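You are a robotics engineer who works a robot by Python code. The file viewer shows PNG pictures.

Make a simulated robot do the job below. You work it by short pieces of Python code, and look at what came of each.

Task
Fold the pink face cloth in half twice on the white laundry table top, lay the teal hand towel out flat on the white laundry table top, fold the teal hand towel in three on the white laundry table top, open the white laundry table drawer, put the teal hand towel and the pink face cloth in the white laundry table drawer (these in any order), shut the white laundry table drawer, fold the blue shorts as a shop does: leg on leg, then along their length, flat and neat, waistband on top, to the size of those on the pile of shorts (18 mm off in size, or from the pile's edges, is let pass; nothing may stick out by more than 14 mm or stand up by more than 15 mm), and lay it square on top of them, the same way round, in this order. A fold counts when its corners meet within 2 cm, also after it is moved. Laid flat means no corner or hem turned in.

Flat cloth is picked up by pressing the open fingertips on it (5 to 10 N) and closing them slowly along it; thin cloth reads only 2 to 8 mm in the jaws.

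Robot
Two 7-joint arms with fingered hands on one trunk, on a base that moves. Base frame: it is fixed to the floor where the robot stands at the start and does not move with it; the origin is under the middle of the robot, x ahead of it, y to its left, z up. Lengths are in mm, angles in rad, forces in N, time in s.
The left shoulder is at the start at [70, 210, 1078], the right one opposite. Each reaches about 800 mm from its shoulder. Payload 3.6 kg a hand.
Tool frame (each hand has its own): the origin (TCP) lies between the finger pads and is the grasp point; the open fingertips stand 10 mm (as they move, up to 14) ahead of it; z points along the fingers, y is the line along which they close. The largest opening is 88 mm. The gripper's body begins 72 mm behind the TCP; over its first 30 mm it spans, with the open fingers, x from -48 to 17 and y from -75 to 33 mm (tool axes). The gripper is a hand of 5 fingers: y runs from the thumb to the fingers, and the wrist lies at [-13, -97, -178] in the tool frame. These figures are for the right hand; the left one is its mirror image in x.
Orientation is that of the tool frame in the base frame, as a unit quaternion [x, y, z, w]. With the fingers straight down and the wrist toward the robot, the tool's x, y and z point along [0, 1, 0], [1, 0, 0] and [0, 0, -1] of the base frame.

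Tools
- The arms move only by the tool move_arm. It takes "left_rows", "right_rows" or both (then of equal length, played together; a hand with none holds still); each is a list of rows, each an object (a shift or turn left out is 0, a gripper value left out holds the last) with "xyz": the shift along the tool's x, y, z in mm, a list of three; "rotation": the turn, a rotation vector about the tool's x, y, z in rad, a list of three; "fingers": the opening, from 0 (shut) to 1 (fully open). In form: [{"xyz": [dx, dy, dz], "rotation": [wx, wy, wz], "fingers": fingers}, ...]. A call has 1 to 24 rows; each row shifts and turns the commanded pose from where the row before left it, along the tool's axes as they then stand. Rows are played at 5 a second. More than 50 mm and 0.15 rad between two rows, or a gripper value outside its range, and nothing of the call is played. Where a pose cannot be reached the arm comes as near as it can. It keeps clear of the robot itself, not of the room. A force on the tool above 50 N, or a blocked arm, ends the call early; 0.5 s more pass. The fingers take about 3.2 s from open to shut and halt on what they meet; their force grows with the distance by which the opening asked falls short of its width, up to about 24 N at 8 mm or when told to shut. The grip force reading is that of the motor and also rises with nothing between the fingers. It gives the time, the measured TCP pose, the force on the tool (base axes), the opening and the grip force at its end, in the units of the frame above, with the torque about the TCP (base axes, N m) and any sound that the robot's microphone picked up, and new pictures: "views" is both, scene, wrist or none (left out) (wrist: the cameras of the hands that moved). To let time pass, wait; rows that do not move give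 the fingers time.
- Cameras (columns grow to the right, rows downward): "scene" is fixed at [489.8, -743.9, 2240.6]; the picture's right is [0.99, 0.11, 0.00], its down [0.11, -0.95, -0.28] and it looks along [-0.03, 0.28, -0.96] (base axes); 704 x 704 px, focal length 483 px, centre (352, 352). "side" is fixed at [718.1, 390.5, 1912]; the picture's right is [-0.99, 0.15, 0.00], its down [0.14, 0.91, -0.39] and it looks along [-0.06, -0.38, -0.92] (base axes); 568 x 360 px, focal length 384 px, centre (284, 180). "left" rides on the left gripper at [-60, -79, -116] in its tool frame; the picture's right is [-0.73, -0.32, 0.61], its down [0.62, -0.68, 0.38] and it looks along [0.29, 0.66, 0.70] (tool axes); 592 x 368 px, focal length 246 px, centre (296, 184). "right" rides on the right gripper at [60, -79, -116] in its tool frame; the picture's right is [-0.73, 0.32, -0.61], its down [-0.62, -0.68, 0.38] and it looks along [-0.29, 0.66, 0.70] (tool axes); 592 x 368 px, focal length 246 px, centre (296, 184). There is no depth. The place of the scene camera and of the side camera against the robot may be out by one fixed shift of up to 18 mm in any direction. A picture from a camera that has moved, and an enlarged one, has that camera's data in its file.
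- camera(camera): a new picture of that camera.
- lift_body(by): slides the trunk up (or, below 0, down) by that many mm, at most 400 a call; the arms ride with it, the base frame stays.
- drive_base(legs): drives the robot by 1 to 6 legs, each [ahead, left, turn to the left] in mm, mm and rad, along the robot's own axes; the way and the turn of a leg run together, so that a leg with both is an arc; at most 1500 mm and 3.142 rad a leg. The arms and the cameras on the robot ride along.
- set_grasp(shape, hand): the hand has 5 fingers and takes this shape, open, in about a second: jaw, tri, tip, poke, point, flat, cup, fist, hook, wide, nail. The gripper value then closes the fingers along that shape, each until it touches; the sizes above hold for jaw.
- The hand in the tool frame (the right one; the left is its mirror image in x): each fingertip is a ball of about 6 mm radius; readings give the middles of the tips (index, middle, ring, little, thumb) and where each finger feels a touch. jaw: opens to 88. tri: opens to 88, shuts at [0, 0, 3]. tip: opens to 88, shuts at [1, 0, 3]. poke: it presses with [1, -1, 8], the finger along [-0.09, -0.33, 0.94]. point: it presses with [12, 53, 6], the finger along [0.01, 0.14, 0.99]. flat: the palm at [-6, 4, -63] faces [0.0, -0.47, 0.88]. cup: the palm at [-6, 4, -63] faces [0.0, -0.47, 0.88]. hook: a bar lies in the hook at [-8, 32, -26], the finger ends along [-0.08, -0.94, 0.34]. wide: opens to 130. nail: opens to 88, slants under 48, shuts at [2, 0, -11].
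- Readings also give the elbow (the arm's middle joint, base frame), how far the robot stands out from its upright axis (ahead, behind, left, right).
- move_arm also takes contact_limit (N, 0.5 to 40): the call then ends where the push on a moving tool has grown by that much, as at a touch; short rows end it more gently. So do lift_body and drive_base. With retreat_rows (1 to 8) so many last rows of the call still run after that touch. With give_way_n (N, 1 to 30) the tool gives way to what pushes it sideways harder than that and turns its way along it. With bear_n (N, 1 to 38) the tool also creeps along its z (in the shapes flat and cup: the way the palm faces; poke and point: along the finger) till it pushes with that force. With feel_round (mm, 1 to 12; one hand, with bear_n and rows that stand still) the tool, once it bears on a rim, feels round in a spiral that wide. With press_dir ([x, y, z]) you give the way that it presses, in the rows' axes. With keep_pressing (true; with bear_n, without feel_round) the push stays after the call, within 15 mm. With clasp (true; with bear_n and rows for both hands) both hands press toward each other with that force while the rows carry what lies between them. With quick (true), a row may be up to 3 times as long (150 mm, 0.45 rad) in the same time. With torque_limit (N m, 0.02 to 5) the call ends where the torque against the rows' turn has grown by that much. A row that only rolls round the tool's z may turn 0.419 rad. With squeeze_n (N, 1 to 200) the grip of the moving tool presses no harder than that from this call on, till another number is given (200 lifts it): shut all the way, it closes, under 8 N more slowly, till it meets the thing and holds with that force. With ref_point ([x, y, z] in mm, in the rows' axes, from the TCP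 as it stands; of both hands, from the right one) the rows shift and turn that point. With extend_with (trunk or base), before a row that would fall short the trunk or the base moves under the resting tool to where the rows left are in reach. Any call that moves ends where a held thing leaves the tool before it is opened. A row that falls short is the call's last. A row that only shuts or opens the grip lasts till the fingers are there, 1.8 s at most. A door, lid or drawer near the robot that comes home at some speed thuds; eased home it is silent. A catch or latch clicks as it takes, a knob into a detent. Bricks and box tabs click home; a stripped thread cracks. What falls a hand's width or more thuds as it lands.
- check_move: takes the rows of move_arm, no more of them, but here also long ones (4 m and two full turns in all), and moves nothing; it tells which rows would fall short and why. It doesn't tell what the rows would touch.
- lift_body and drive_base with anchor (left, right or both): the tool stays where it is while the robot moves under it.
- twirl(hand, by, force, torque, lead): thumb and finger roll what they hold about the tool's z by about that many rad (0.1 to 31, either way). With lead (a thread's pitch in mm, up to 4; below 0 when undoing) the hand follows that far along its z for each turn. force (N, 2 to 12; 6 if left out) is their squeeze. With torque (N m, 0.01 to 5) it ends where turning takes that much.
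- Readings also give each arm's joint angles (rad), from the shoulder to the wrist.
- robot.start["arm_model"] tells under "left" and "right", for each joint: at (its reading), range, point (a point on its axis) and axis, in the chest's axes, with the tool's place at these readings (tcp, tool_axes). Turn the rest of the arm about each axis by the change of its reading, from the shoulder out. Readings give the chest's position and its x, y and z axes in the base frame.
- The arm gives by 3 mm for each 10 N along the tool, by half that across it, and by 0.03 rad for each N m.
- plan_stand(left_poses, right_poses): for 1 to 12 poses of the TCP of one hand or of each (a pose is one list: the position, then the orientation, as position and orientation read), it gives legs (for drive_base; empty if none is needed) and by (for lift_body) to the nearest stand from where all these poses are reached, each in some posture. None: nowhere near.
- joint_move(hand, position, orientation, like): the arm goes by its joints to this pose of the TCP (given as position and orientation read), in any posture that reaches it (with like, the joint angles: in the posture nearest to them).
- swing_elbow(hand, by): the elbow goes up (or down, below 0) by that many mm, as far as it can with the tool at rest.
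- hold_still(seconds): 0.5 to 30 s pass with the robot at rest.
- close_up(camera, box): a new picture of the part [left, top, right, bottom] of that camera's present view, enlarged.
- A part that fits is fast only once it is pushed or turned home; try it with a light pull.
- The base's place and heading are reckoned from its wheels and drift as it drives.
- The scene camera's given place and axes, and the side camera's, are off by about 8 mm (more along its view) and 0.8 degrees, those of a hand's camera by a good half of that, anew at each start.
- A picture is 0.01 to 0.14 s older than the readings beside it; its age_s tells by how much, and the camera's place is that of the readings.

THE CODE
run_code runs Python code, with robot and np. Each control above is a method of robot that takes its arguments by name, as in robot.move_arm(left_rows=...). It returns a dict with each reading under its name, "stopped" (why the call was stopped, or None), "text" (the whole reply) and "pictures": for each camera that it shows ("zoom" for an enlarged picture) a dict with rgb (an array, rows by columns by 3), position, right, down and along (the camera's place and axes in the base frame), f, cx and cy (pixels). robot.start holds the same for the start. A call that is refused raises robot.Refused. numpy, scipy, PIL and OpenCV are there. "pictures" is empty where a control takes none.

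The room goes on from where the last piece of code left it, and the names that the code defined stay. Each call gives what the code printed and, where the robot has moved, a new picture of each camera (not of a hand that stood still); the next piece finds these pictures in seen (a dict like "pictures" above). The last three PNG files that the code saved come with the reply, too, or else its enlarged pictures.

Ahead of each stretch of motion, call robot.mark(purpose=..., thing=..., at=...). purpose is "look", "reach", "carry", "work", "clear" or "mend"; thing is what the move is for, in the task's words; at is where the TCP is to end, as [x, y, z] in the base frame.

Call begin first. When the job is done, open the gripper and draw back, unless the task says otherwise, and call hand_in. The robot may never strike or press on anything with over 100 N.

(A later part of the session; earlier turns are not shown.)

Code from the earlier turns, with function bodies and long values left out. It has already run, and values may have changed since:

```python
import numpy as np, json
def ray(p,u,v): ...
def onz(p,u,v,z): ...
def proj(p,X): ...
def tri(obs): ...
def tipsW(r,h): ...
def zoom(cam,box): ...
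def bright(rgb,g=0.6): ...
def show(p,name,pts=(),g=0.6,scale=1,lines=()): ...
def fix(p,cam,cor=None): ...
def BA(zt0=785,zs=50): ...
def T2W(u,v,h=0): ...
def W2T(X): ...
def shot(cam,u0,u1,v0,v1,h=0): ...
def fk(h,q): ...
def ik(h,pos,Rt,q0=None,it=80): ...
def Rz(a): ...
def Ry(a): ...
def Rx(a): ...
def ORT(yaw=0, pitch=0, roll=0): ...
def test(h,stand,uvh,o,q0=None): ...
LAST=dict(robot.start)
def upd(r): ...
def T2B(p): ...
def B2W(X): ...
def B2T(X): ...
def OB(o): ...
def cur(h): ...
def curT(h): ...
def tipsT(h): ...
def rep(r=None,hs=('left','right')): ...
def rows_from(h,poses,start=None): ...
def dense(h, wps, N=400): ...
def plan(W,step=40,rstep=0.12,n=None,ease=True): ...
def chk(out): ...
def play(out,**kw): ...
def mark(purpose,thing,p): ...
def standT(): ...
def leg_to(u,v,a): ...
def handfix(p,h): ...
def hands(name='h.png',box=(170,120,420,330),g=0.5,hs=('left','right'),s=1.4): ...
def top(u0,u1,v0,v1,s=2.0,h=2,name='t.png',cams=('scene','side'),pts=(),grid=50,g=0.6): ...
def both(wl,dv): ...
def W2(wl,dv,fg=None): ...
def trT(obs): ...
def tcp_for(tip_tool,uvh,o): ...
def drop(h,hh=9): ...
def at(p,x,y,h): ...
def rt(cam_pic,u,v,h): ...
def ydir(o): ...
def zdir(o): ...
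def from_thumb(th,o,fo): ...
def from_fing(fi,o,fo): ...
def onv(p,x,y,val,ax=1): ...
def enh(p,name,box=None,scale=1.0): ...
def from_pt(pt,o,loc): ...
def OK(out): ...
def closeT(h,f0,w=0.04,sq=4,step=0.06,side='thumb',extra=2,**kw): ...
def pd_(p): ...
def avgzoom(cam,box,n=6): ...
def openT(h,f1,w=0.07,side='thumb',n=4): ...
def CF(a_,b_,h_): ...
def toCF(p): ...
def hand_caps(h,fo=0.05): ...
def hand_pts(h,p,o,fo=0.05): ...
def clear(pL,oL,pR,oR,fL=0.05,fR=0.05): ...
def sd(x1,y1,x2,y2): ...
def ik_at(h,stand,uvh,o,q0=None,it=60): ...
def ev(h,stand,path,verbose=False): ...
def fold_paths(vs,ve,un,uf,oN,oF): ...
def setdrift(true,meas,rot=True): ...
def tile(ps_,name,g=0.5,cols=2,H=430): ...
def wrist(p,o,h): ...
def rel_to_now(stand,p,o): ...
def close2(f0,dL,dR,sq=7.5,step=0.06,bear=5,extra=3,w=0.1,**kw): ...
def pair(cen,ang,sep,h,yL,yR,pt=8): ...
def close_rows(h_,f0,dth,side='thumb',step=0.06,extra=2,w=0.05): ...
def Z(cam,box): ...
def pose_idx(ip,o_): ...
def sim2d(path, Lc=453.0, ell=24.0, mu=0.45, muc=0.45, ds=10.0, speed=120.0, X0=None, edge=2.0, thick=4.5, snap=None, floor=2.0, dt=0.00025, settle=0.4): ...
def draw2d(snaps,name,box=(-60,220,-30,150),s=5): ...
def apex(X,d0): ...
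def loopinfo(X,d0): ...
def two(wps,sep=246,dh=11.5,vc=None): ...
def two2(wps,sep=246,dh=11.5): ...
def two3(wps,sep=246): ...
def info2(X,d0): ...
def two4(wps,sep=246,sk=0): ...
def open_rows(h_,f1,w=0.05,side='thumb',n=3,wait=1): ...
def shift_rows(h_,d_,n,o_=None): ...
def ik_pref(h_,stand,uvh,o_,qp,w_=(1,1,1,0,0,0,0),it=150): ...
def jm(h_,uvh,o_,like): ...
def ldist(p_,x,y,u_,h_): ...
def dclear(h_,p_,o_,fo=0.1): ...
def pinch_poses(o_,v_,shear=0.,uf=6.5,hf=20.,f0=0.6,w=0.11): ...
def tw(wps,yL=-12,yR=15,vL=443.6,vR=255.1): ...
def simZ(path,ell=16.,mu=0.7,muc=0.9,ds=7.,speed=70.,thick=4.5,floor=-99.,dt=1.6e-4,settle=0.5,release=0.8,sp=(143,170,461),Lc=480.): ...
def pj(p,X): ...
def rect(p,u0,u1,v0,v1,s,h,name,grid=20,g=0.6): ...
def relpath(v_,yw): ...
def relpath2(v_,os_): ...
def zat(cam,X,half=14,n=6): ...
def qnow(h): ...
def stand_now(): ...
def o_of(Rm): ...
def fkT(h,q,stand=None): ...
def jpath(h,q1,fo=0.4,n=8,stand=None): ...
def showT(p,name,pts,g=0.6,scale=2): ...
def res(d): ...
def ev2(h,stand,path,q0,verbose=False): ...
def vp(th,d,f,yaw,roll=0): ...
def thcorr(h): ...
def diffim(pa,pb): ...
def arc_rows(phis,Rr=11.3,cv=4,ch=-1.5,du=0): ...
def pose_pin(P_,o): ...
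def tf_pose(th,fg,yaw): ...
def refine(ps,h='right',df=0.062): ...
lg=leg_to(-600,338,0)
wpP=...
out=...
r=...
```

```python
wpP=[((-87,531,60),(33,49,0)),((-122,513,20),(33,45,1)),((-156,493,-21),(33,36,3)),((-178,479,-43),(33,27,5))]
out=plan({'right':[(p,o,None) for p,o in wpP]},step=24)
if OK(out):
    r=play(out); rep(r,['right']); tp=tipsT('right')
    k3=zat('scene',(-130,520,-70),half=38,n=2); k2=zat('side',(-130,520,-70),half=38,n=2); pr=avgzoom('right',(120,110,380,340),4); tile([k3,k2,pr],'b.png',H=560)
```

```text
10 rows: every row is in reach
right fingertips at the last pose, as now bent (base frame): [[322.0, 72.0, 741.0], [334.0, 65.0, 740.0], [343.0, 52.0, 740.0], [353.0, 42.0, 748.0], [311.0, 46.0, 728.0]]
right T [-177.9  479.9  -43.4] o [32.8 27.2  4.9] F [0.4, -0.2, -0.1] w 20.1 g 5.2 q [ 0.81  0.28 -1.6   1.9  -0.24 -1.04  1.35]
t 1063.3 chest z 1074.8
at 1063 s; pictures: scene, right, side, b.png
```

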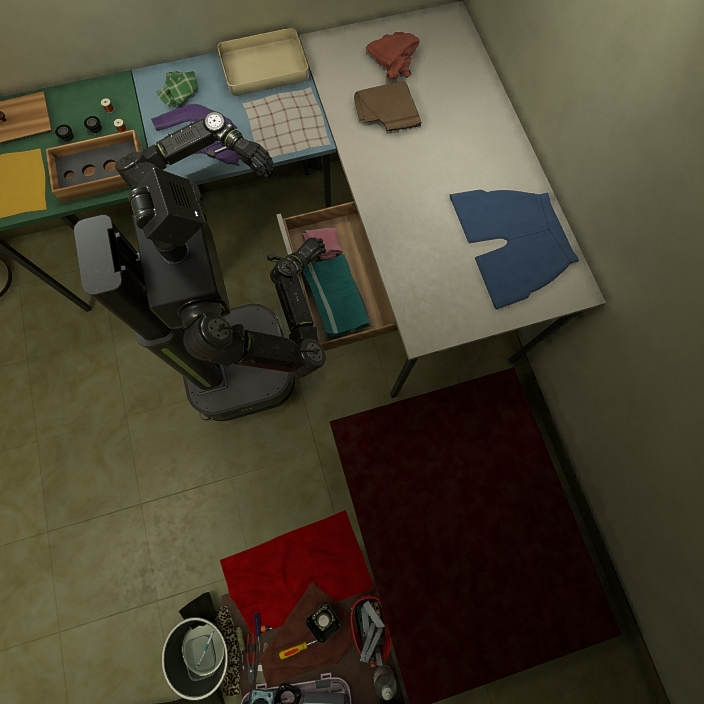

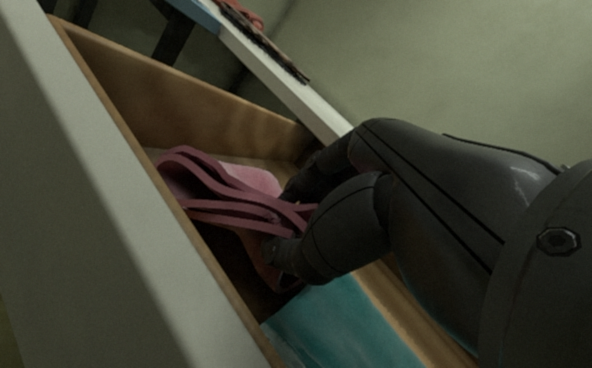

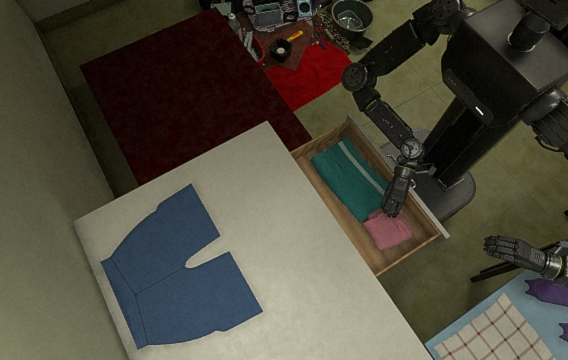

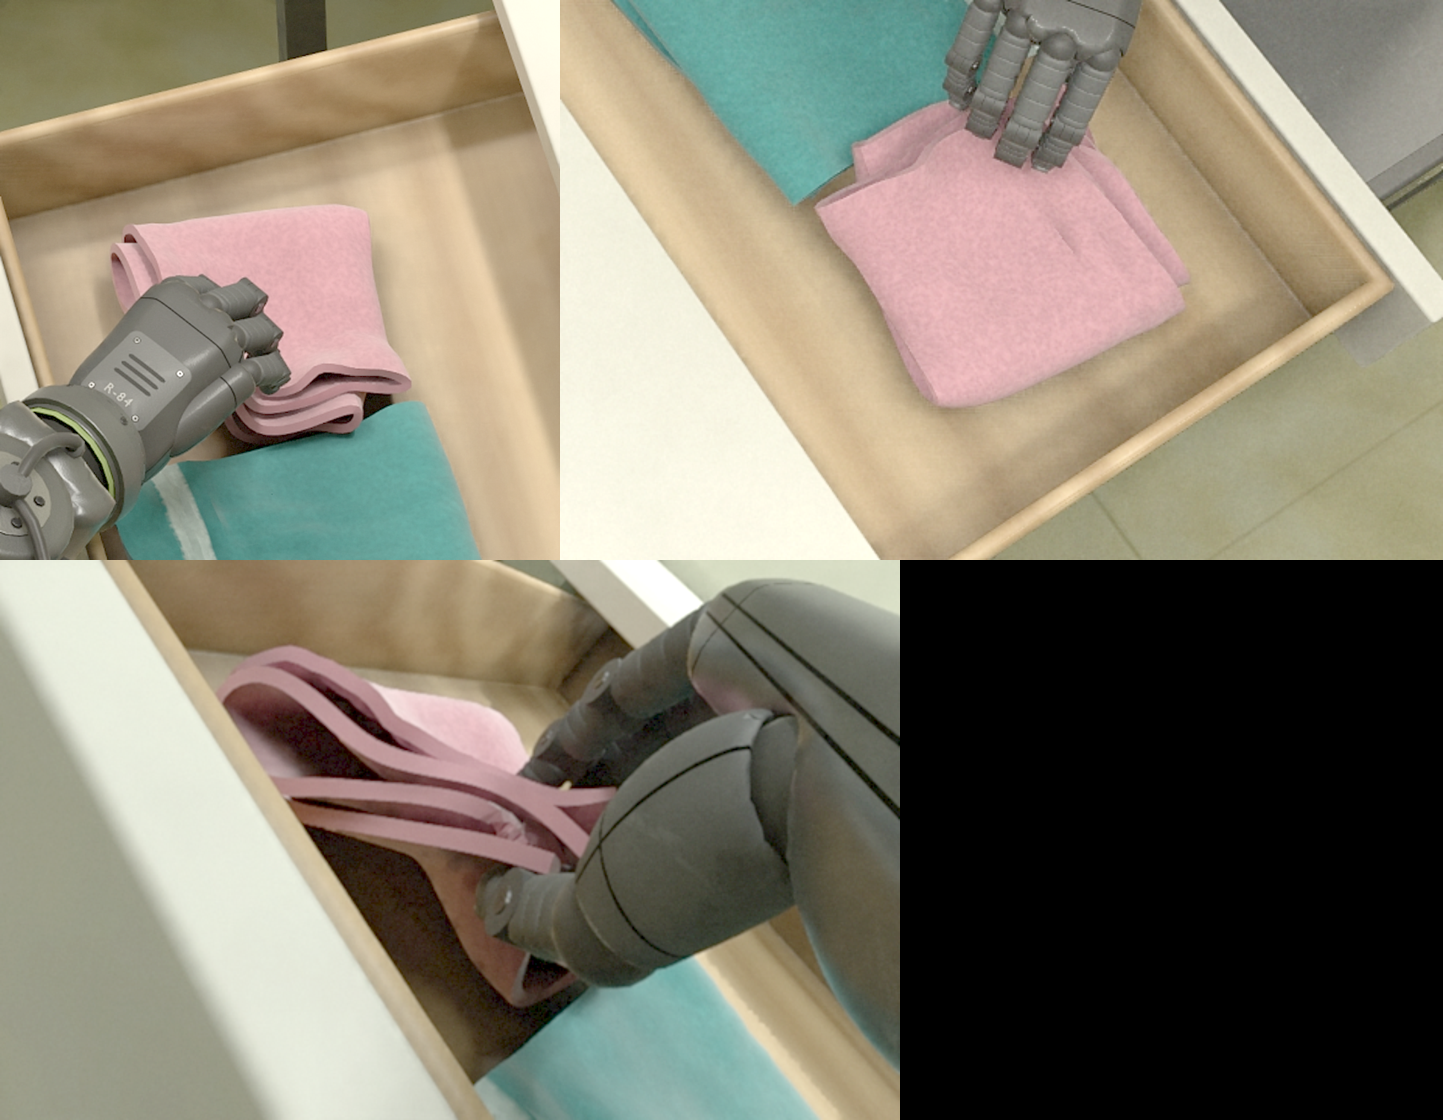

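```python
k3=zat('scene',(-140,465,-70),half=17,n=6); k2=zat('side',(-140,465,-70),half=17,n=6); pl=zat('left',(-160,490,-60),half=35,n=6); tile([k3,k2,pl],'b.png',H=560)
```

```text
at 1063 s; pictures: b.png
```

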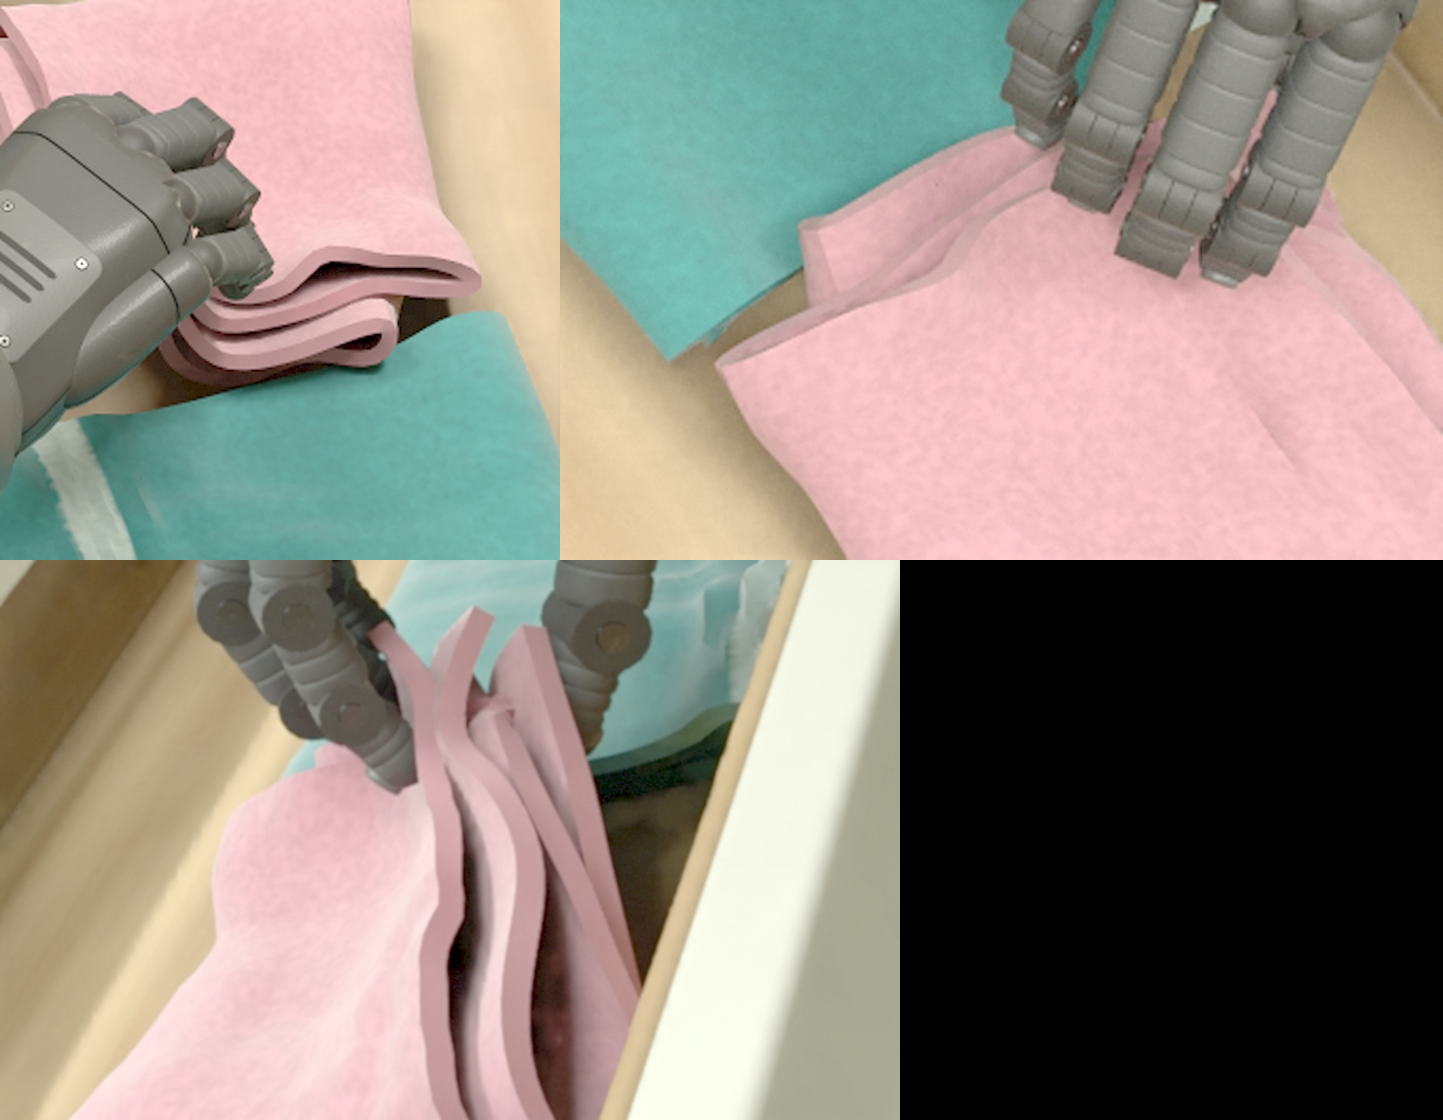

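```python
th=tipsT('right')[4]; tc=thcorr('right'); print(th,tc)
W_=[(from_thumb(np.array(t)-tc,o,0.52),o,None) for t,o in [((-203,458,-53),(35,20,5)),((-213,438,-48),(38,15,6)),((-213,428,-15),(36,20,4)),((-205,425,25),(33,28,2))]]
print([dclear('right',w[0],w[1],0.52)['front'] for w in W_])
out=plan({'right':W_},step=26)
if OK(out):
    mark('clear','pink face cloth',W_[-1][0])
    r=play({'right_rows':open_rows('right',0.52,w=0.22,side='thumb',n=4,wait=1)})
    out=plan({'right':W_},step=26)
    r=play(out); rep(r,['right'])
    k3=zat('scene',(-150,500,-70),half=32,n=4); k2=zat('side',(-150,500,-70),half=32,n=4); pl=zat('left',(-190,480,-80),half=45,n=6); pr=zat('right',(-200,470,-80),half=70,n=6); tile([k3,k2,pl,pr],'b.png',H=560)
```

```text
[-187.741  473.482  -50.926] [1.572 0.908 2.268]
[14, 10, 27, 57]
8 rows: every row is in reach
right fingertips at the last pose, as now bent (base frame): [[331.0, 29.0, 823.0], [343.0, 22.0, 823.0], [352.0, 9.0, 823.0], [361.0, -1.0, 832.0], [320.0, 4.0, 811.0]]
right T [-185.3  436.9   39. ] o [33.2 28.   2.1] F [0.2, -0.9, -0.7] w 45.0 g 0.1 q [ 0.95  0.4  -1.55  2.2  -0.07 -1.25  1.27]
t 1066.6 chest z 1073.1
at 1067 s; pictures: scene, right, side, b.png
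```

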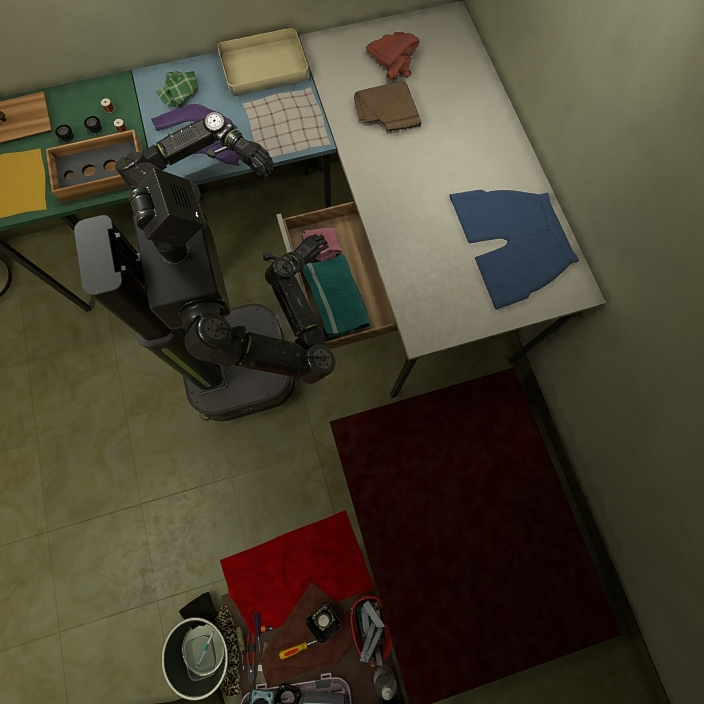

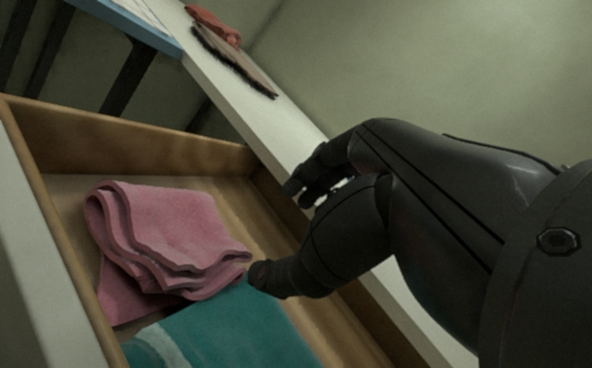

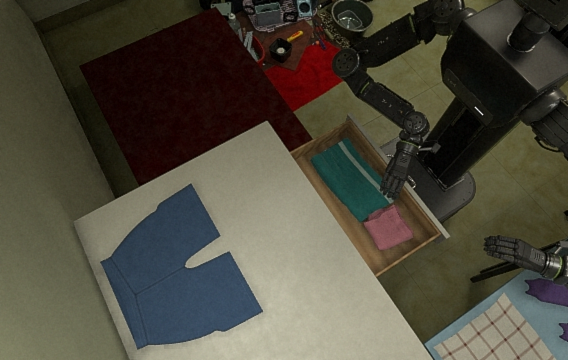

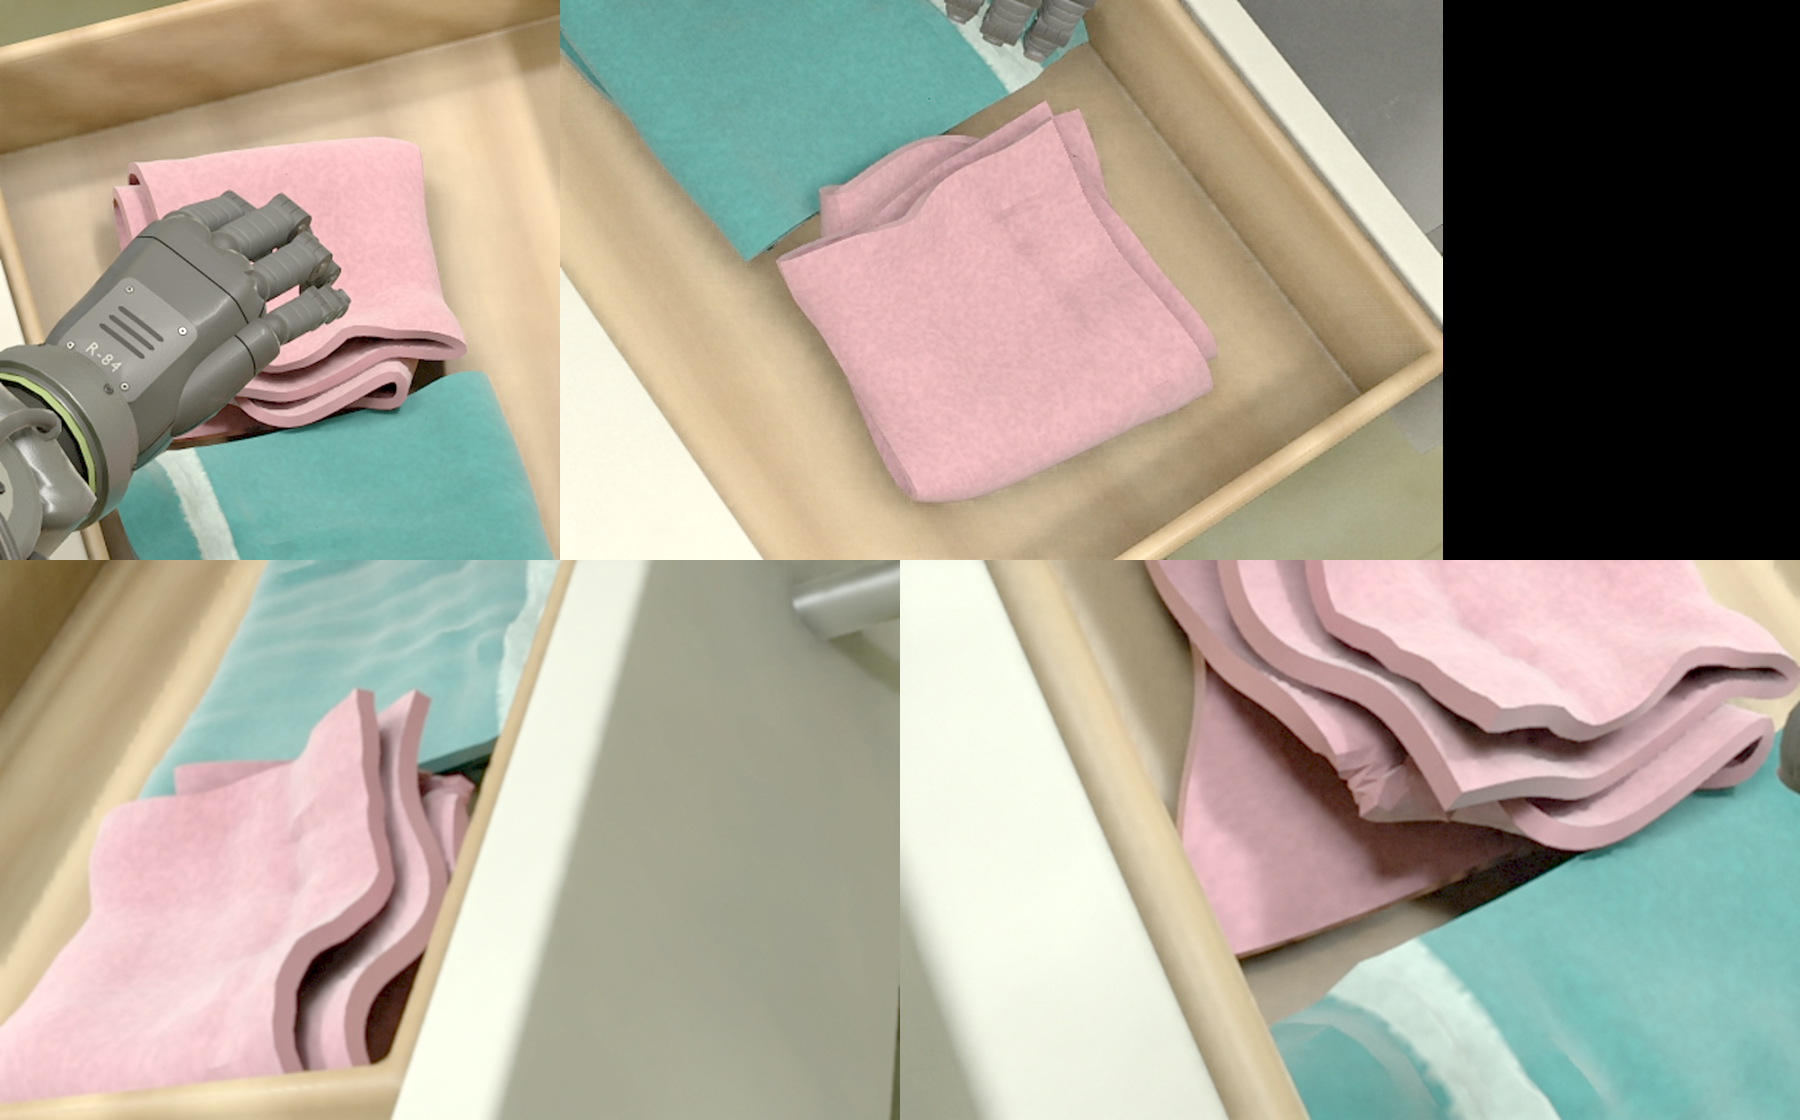

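```python
sb=360/560; hb=368/560
print('BL',trT([(k2,493*sb,121*sb),(pl,365*hb,132*hb),(pr,593*hb,160*hb)]))
print('TL',trT([(k2,486*sb,102*sb),(pl,422*hb,134*hb),(pr,552*hb,243*hb)]))
print('knot',trT([(k2,515*sb,155*sb),(pl,465*hb,225*hb),(pr,462*hb,245*hb)]))
print('BR',at(k2,518*sb,110*sb,-96).round(1), 'edge',at(pr,338*hb,398*hb,-96).round(1),at(pr,280*hb,275*hb,-96).round(1))
pr2=avgzoom('right',(60,160,280,345),6); show(pr2,'a.png',g=0.5,scale=2.2)
```

```text
BL (array([-191.9,  467.2,  -43.4]), [2.1, 1.9, 1.4])
TL (array([-198.4,  459.2,  -52.8]), [2.5, 2.2, 1.9])
knot (array([-201.3,  474.6,  -70.2]), [2.4, 1.9, 2.7])
BR [-226.5  459.6  -96. ] edge [-215.   463.7  -96. ] [-215.   488.1  -96. ]
at 1067 s; pictures: a.png
```

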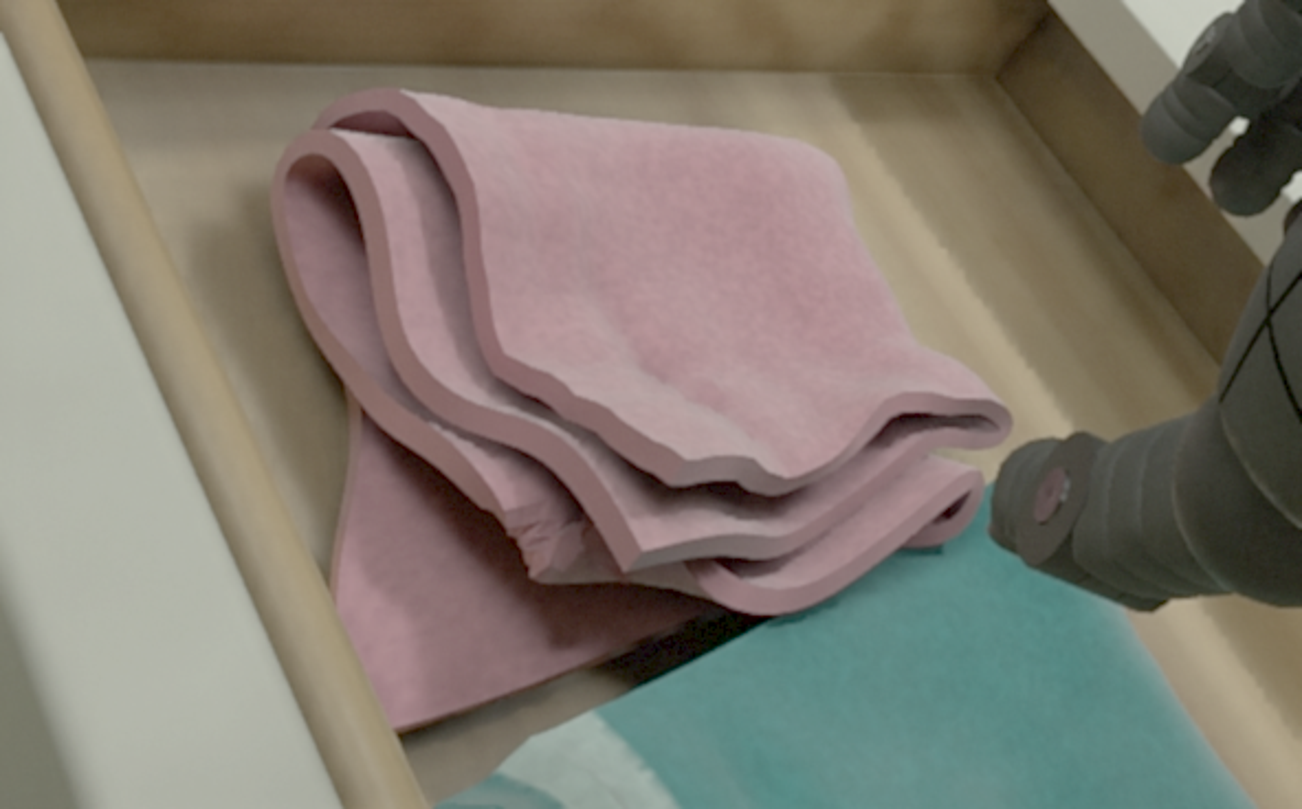

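```python
tc=np.array([0.5,0.3,0.8])
for o in [(70,22,10),(80,22,10),(80,26,12),(65,20,12),(75,24,14)]:
    print(o,[dclear('right',from_thumb(t,o,f_),o,f_)['front'] for t,f_ in [((-200,445,-60),0.5),((-196,475,-84),0.45),((-196,475,-82),0.17),((-218,468,-80),0.17),((-220,450,-76),0.4)]])
oF=(76,23,12)
ev2('right',stand_now(),[(from_thumb(t,oF,f_),oF) for t,f_ in [((-200,440,-20),0.5),((-196,475,-84),0.45),((-218,468,-80),0.17)]],LAST['right_joint angles'],True)
```

```text
(70, 22, 10) [32, 24, 22, 8, 9]
(80, 22, 10) [36, 24, 22, 17, 16]
(80, 26, 12) [37, 18, 15, 17, 17]
(65, 20, 12) [31, 29, 26, 7, 9]
(75, 24, 14) [36, 23, 20, 16, 16]
r [-194.  465.   -7.] (76, 23, 12) err 0 0.00 mg 0.46 body 242 [ 1.52  0.33 -2.11  1.76  0.67  0.03  0.94] el [ 365. -286.  -29.]
r [-190.  498.  -71.] (76, 23, 12) err 0 0.00 mg 0.49 body 225 [ 1.33  0.2  -2.08  1.53  0.43  0.07  1.08] el [ 361. -247.  -87.]
r [-215.  480.  -72.] (76, 23, 12) err 0 0.00 mg 0.53 body 231 [ 1.28  0.29 -2.04  1.66  0.44 -0.01  0.99] el [ 353. -274.  -97.]
at 1067 s; pictures: none, as the robot has not moved
```

```python
W_={'right':[(from_thumb(np.array(t)-tc,o,0.55),o,0.55) for t,o in [((-202,432,5),(60,25,8)),((-201,438,-45),oF)]]}
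out=plan(W_,step=25,rstep=0.12)
if OK(out):
    mark('mend','pink face cloth',(-195,490,-72))
    r=play(out); rep(r,['right']); print(tipsT('right').round(1))
    k3=zat('scene',(-190,480,-70),half=18,n=4); k2=zat('side',(-190,480,-70),half=18,n=4); pl=zat('left',(-190,480,-70),half=35,n=6); pr=avgzoom('right',(150,140,350,320),6); tile([k3,k2,pl,pr],'b.png',H=560)
```

```text
10 rows: every row is in reach
right fingertips at the last pose, as now bent (base frame): [[298.0, 61.0, 758.0], [312.0, 65.0, 755.0], [326.0, 67.0, 755.0], [341.0, 68.0, 762.0], [311.0, 9.0, 733.0]]
right T [-194.8  464.4  -32.1] o [76.1 23.1 11.9] F [-0.6, -0.1, -0.7] w 47.4 g 0.0 q [ 1.44  0.32 -2.1   1.72  0.64  0.04  0.9 ]
t 1069.3 chest z 1074.5
[[-194.2  493.6  -21.8]
 [-179.2  491.3  -24.4]
 [-165.6  488.7  -24. ]
 [-150.8  483.8  -17. ]
 [-201.8  438.6  -46.5]]
at 1069 s; pictures: scene, right, side, b.png
```

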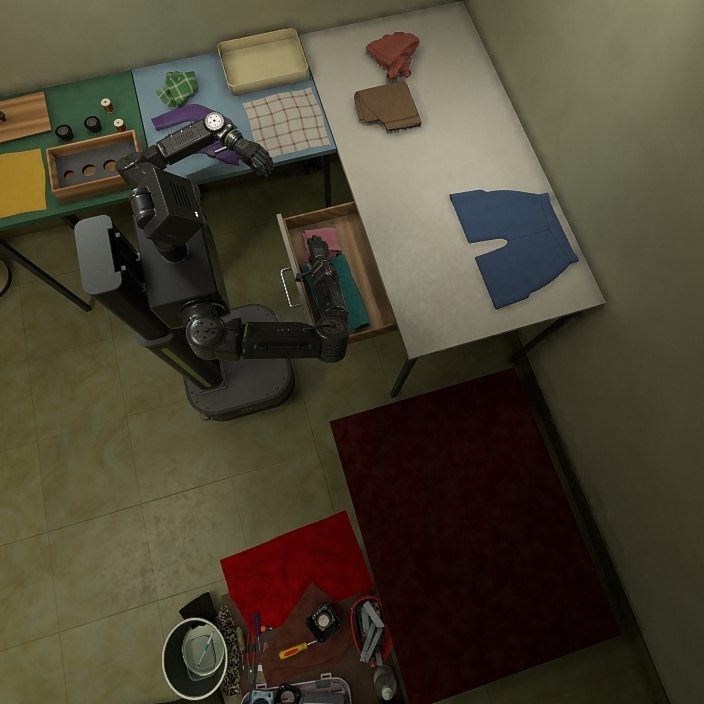

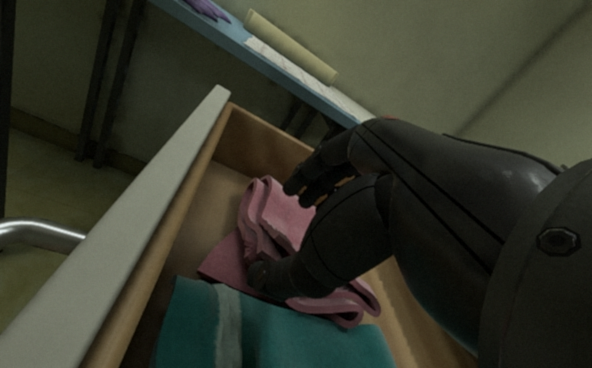

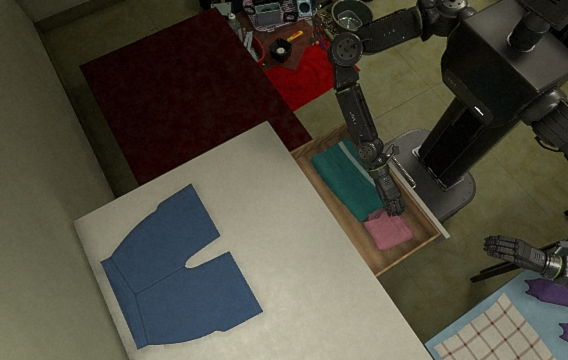

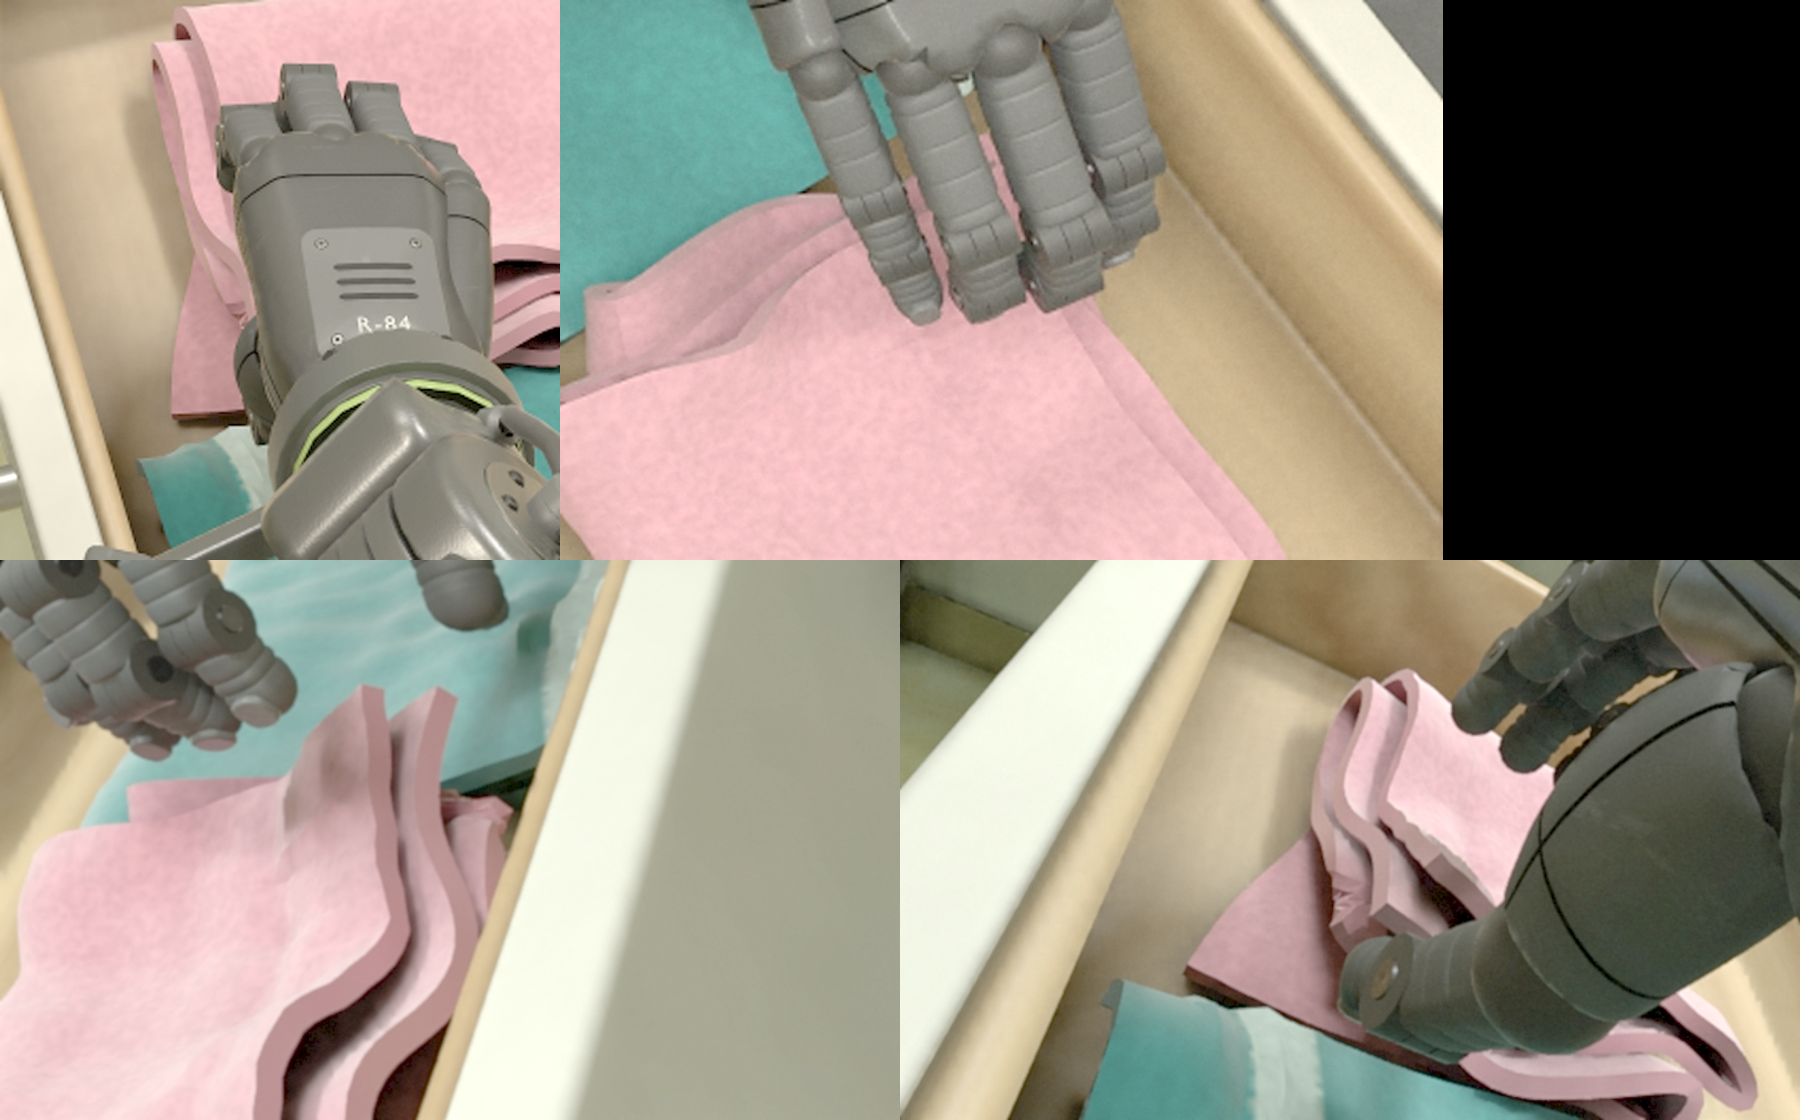

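```python
tc=thcorr('right'); print(tc)
oF=(76,26,12)
W_={'right':[(from_thumb(np.array(t)-tc,oF,f_),oF,f_) for t,f_ in [((-200,448,-66),0.5),((-198,459,-79),0.45),((-196,471,-83),0.45)]]}
print([dclear('right',w[0],w[1],w[2]) for w in W_['right']])
out=plan(W_,step=10)
if OK(out):
    r=play(out); rep(r,['right']); print(tipsT('right').round(1))
    pl=zat('left',(-190,480,-70),half=35,n=6); pr=avgzoom('right',(170,150,350,310),6); tile([pl,pr],'b.png',H=560)
```

```text
[-0.54   0.231 -0.22 ]
[{'front': 36, 'right': 134, 'left': 97, 'floor': 25, 'table': 132}, {'front': 24, 'right': 134, 'left': 89, 'floor': 12, 'table': 130}, {'front': 20, 'right': 143, 'left': 77, 'floor': 8, 'table': 128}]
7 rows: every row is in reach
right fingertips at the last pose, as now bent (base frame): [[292.0, 90.0, 722.0], [305.0, 93.0, 720.0], [319.0, 96.0, 720.0], [334.0, 97.0, 727.0], [305.0, 38.0, 695.0]]
right T [-189.7  492.2  -69. ] o [76.  25.9 11.9] F [-0.6, -0.8, -0.6] w 39.6 g 0.0 q [ 1.29  0.24 -2.05  1.54  0.6   0.1   0.85]
t 1071.2 chest z 1074.5
[[-189.6  516.6  -60.4]
 [-175.4  515.   -61.5]
 [-162.2  512.4  -61.4]
 [-148.4  506.   -54.6]
 [-195.5  470.3  -81.7]]
at 1071 s; pictures: scene, right, side, b.png
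```

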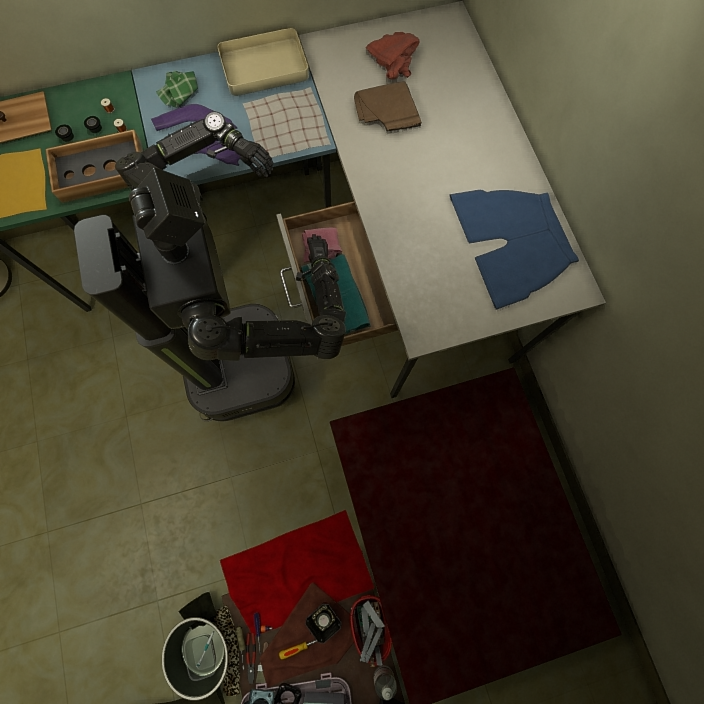

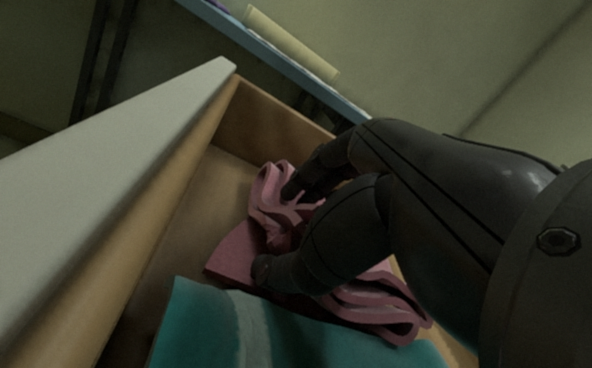

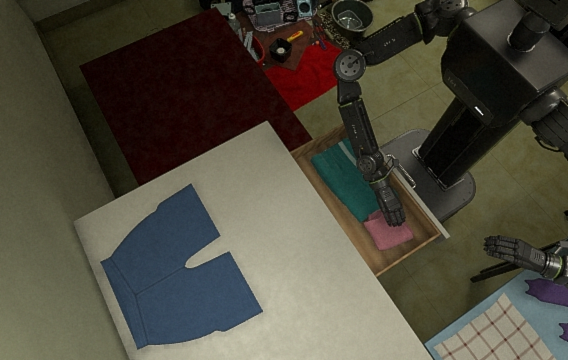

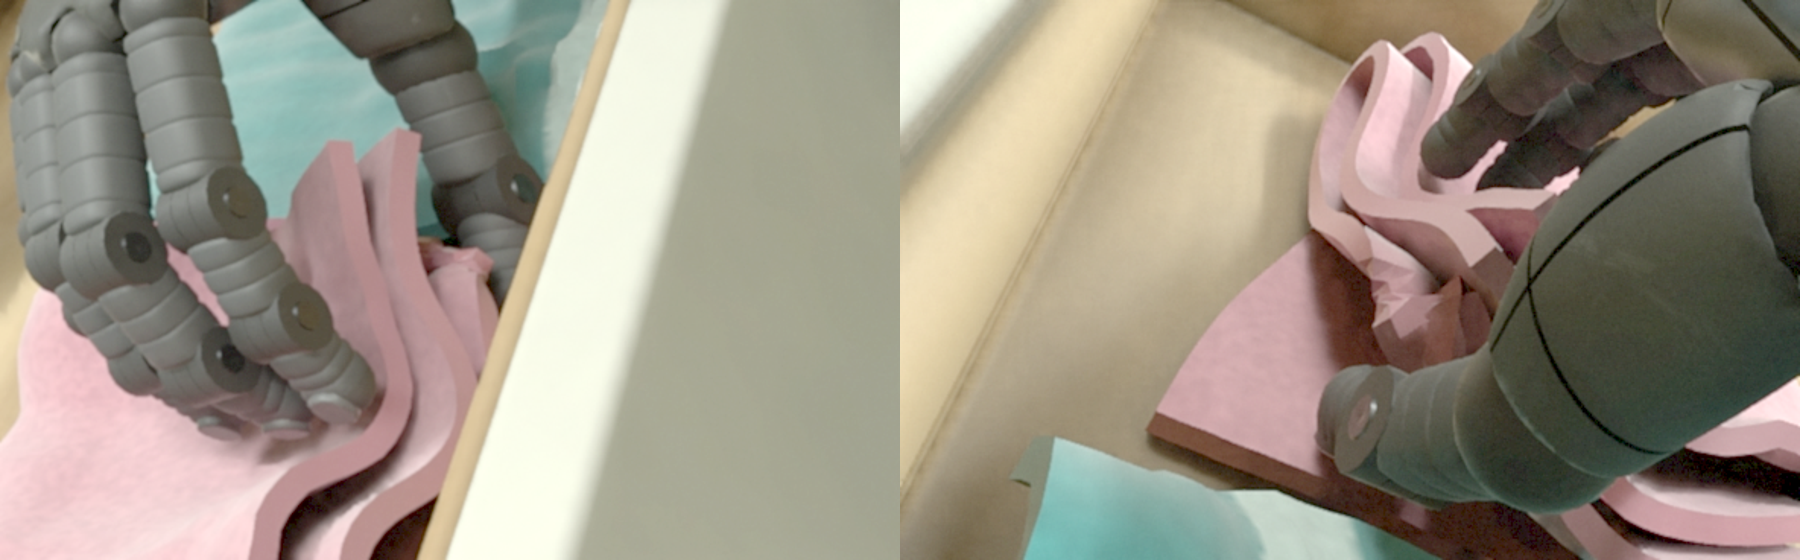

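```python
rows=shift_rows('right',(5.5,4,0),2)+close_rows('right',0.45,(0.5,2,4),side='thumb',step=0.06,extra=3,w=0.16)
r=play({'right_rows':rows},squeeze_n=4.5); rep(r,['right']); print(tipsT('right').round(1))
pl=zat('left',(-190,480,-70),half=35,n=6); pr=avgzoom('right',(170,150,350,310),6); k0=zat('scene',(-160,490,-80),half=28,n=4); k1=zat('side',(-160,490,-80),half=28,n=4); tile([pl,pr,k0,k1],'b.png',H=560)
```

```text
right T [-186.6  486.7  -70.4] o [76.1 26.  11.9] F [-0.7, 0.5, -0.4] w 14.7 g 4.5 q [ 1.3   0.25 -2.06  1.54  0.6   0.12  0.85]
t 1074.7 chest z 1074.5
[[-189.4  499.6  -67.2]
 [-175.3  499.4  -69. ]
 [-162.2  492.1  -70.8]
 [-148.7  485.4  -63.2]
 [-188.5  479.1  -76.3]]
at 1075 s; pictures: scene, right, side, b.png
```

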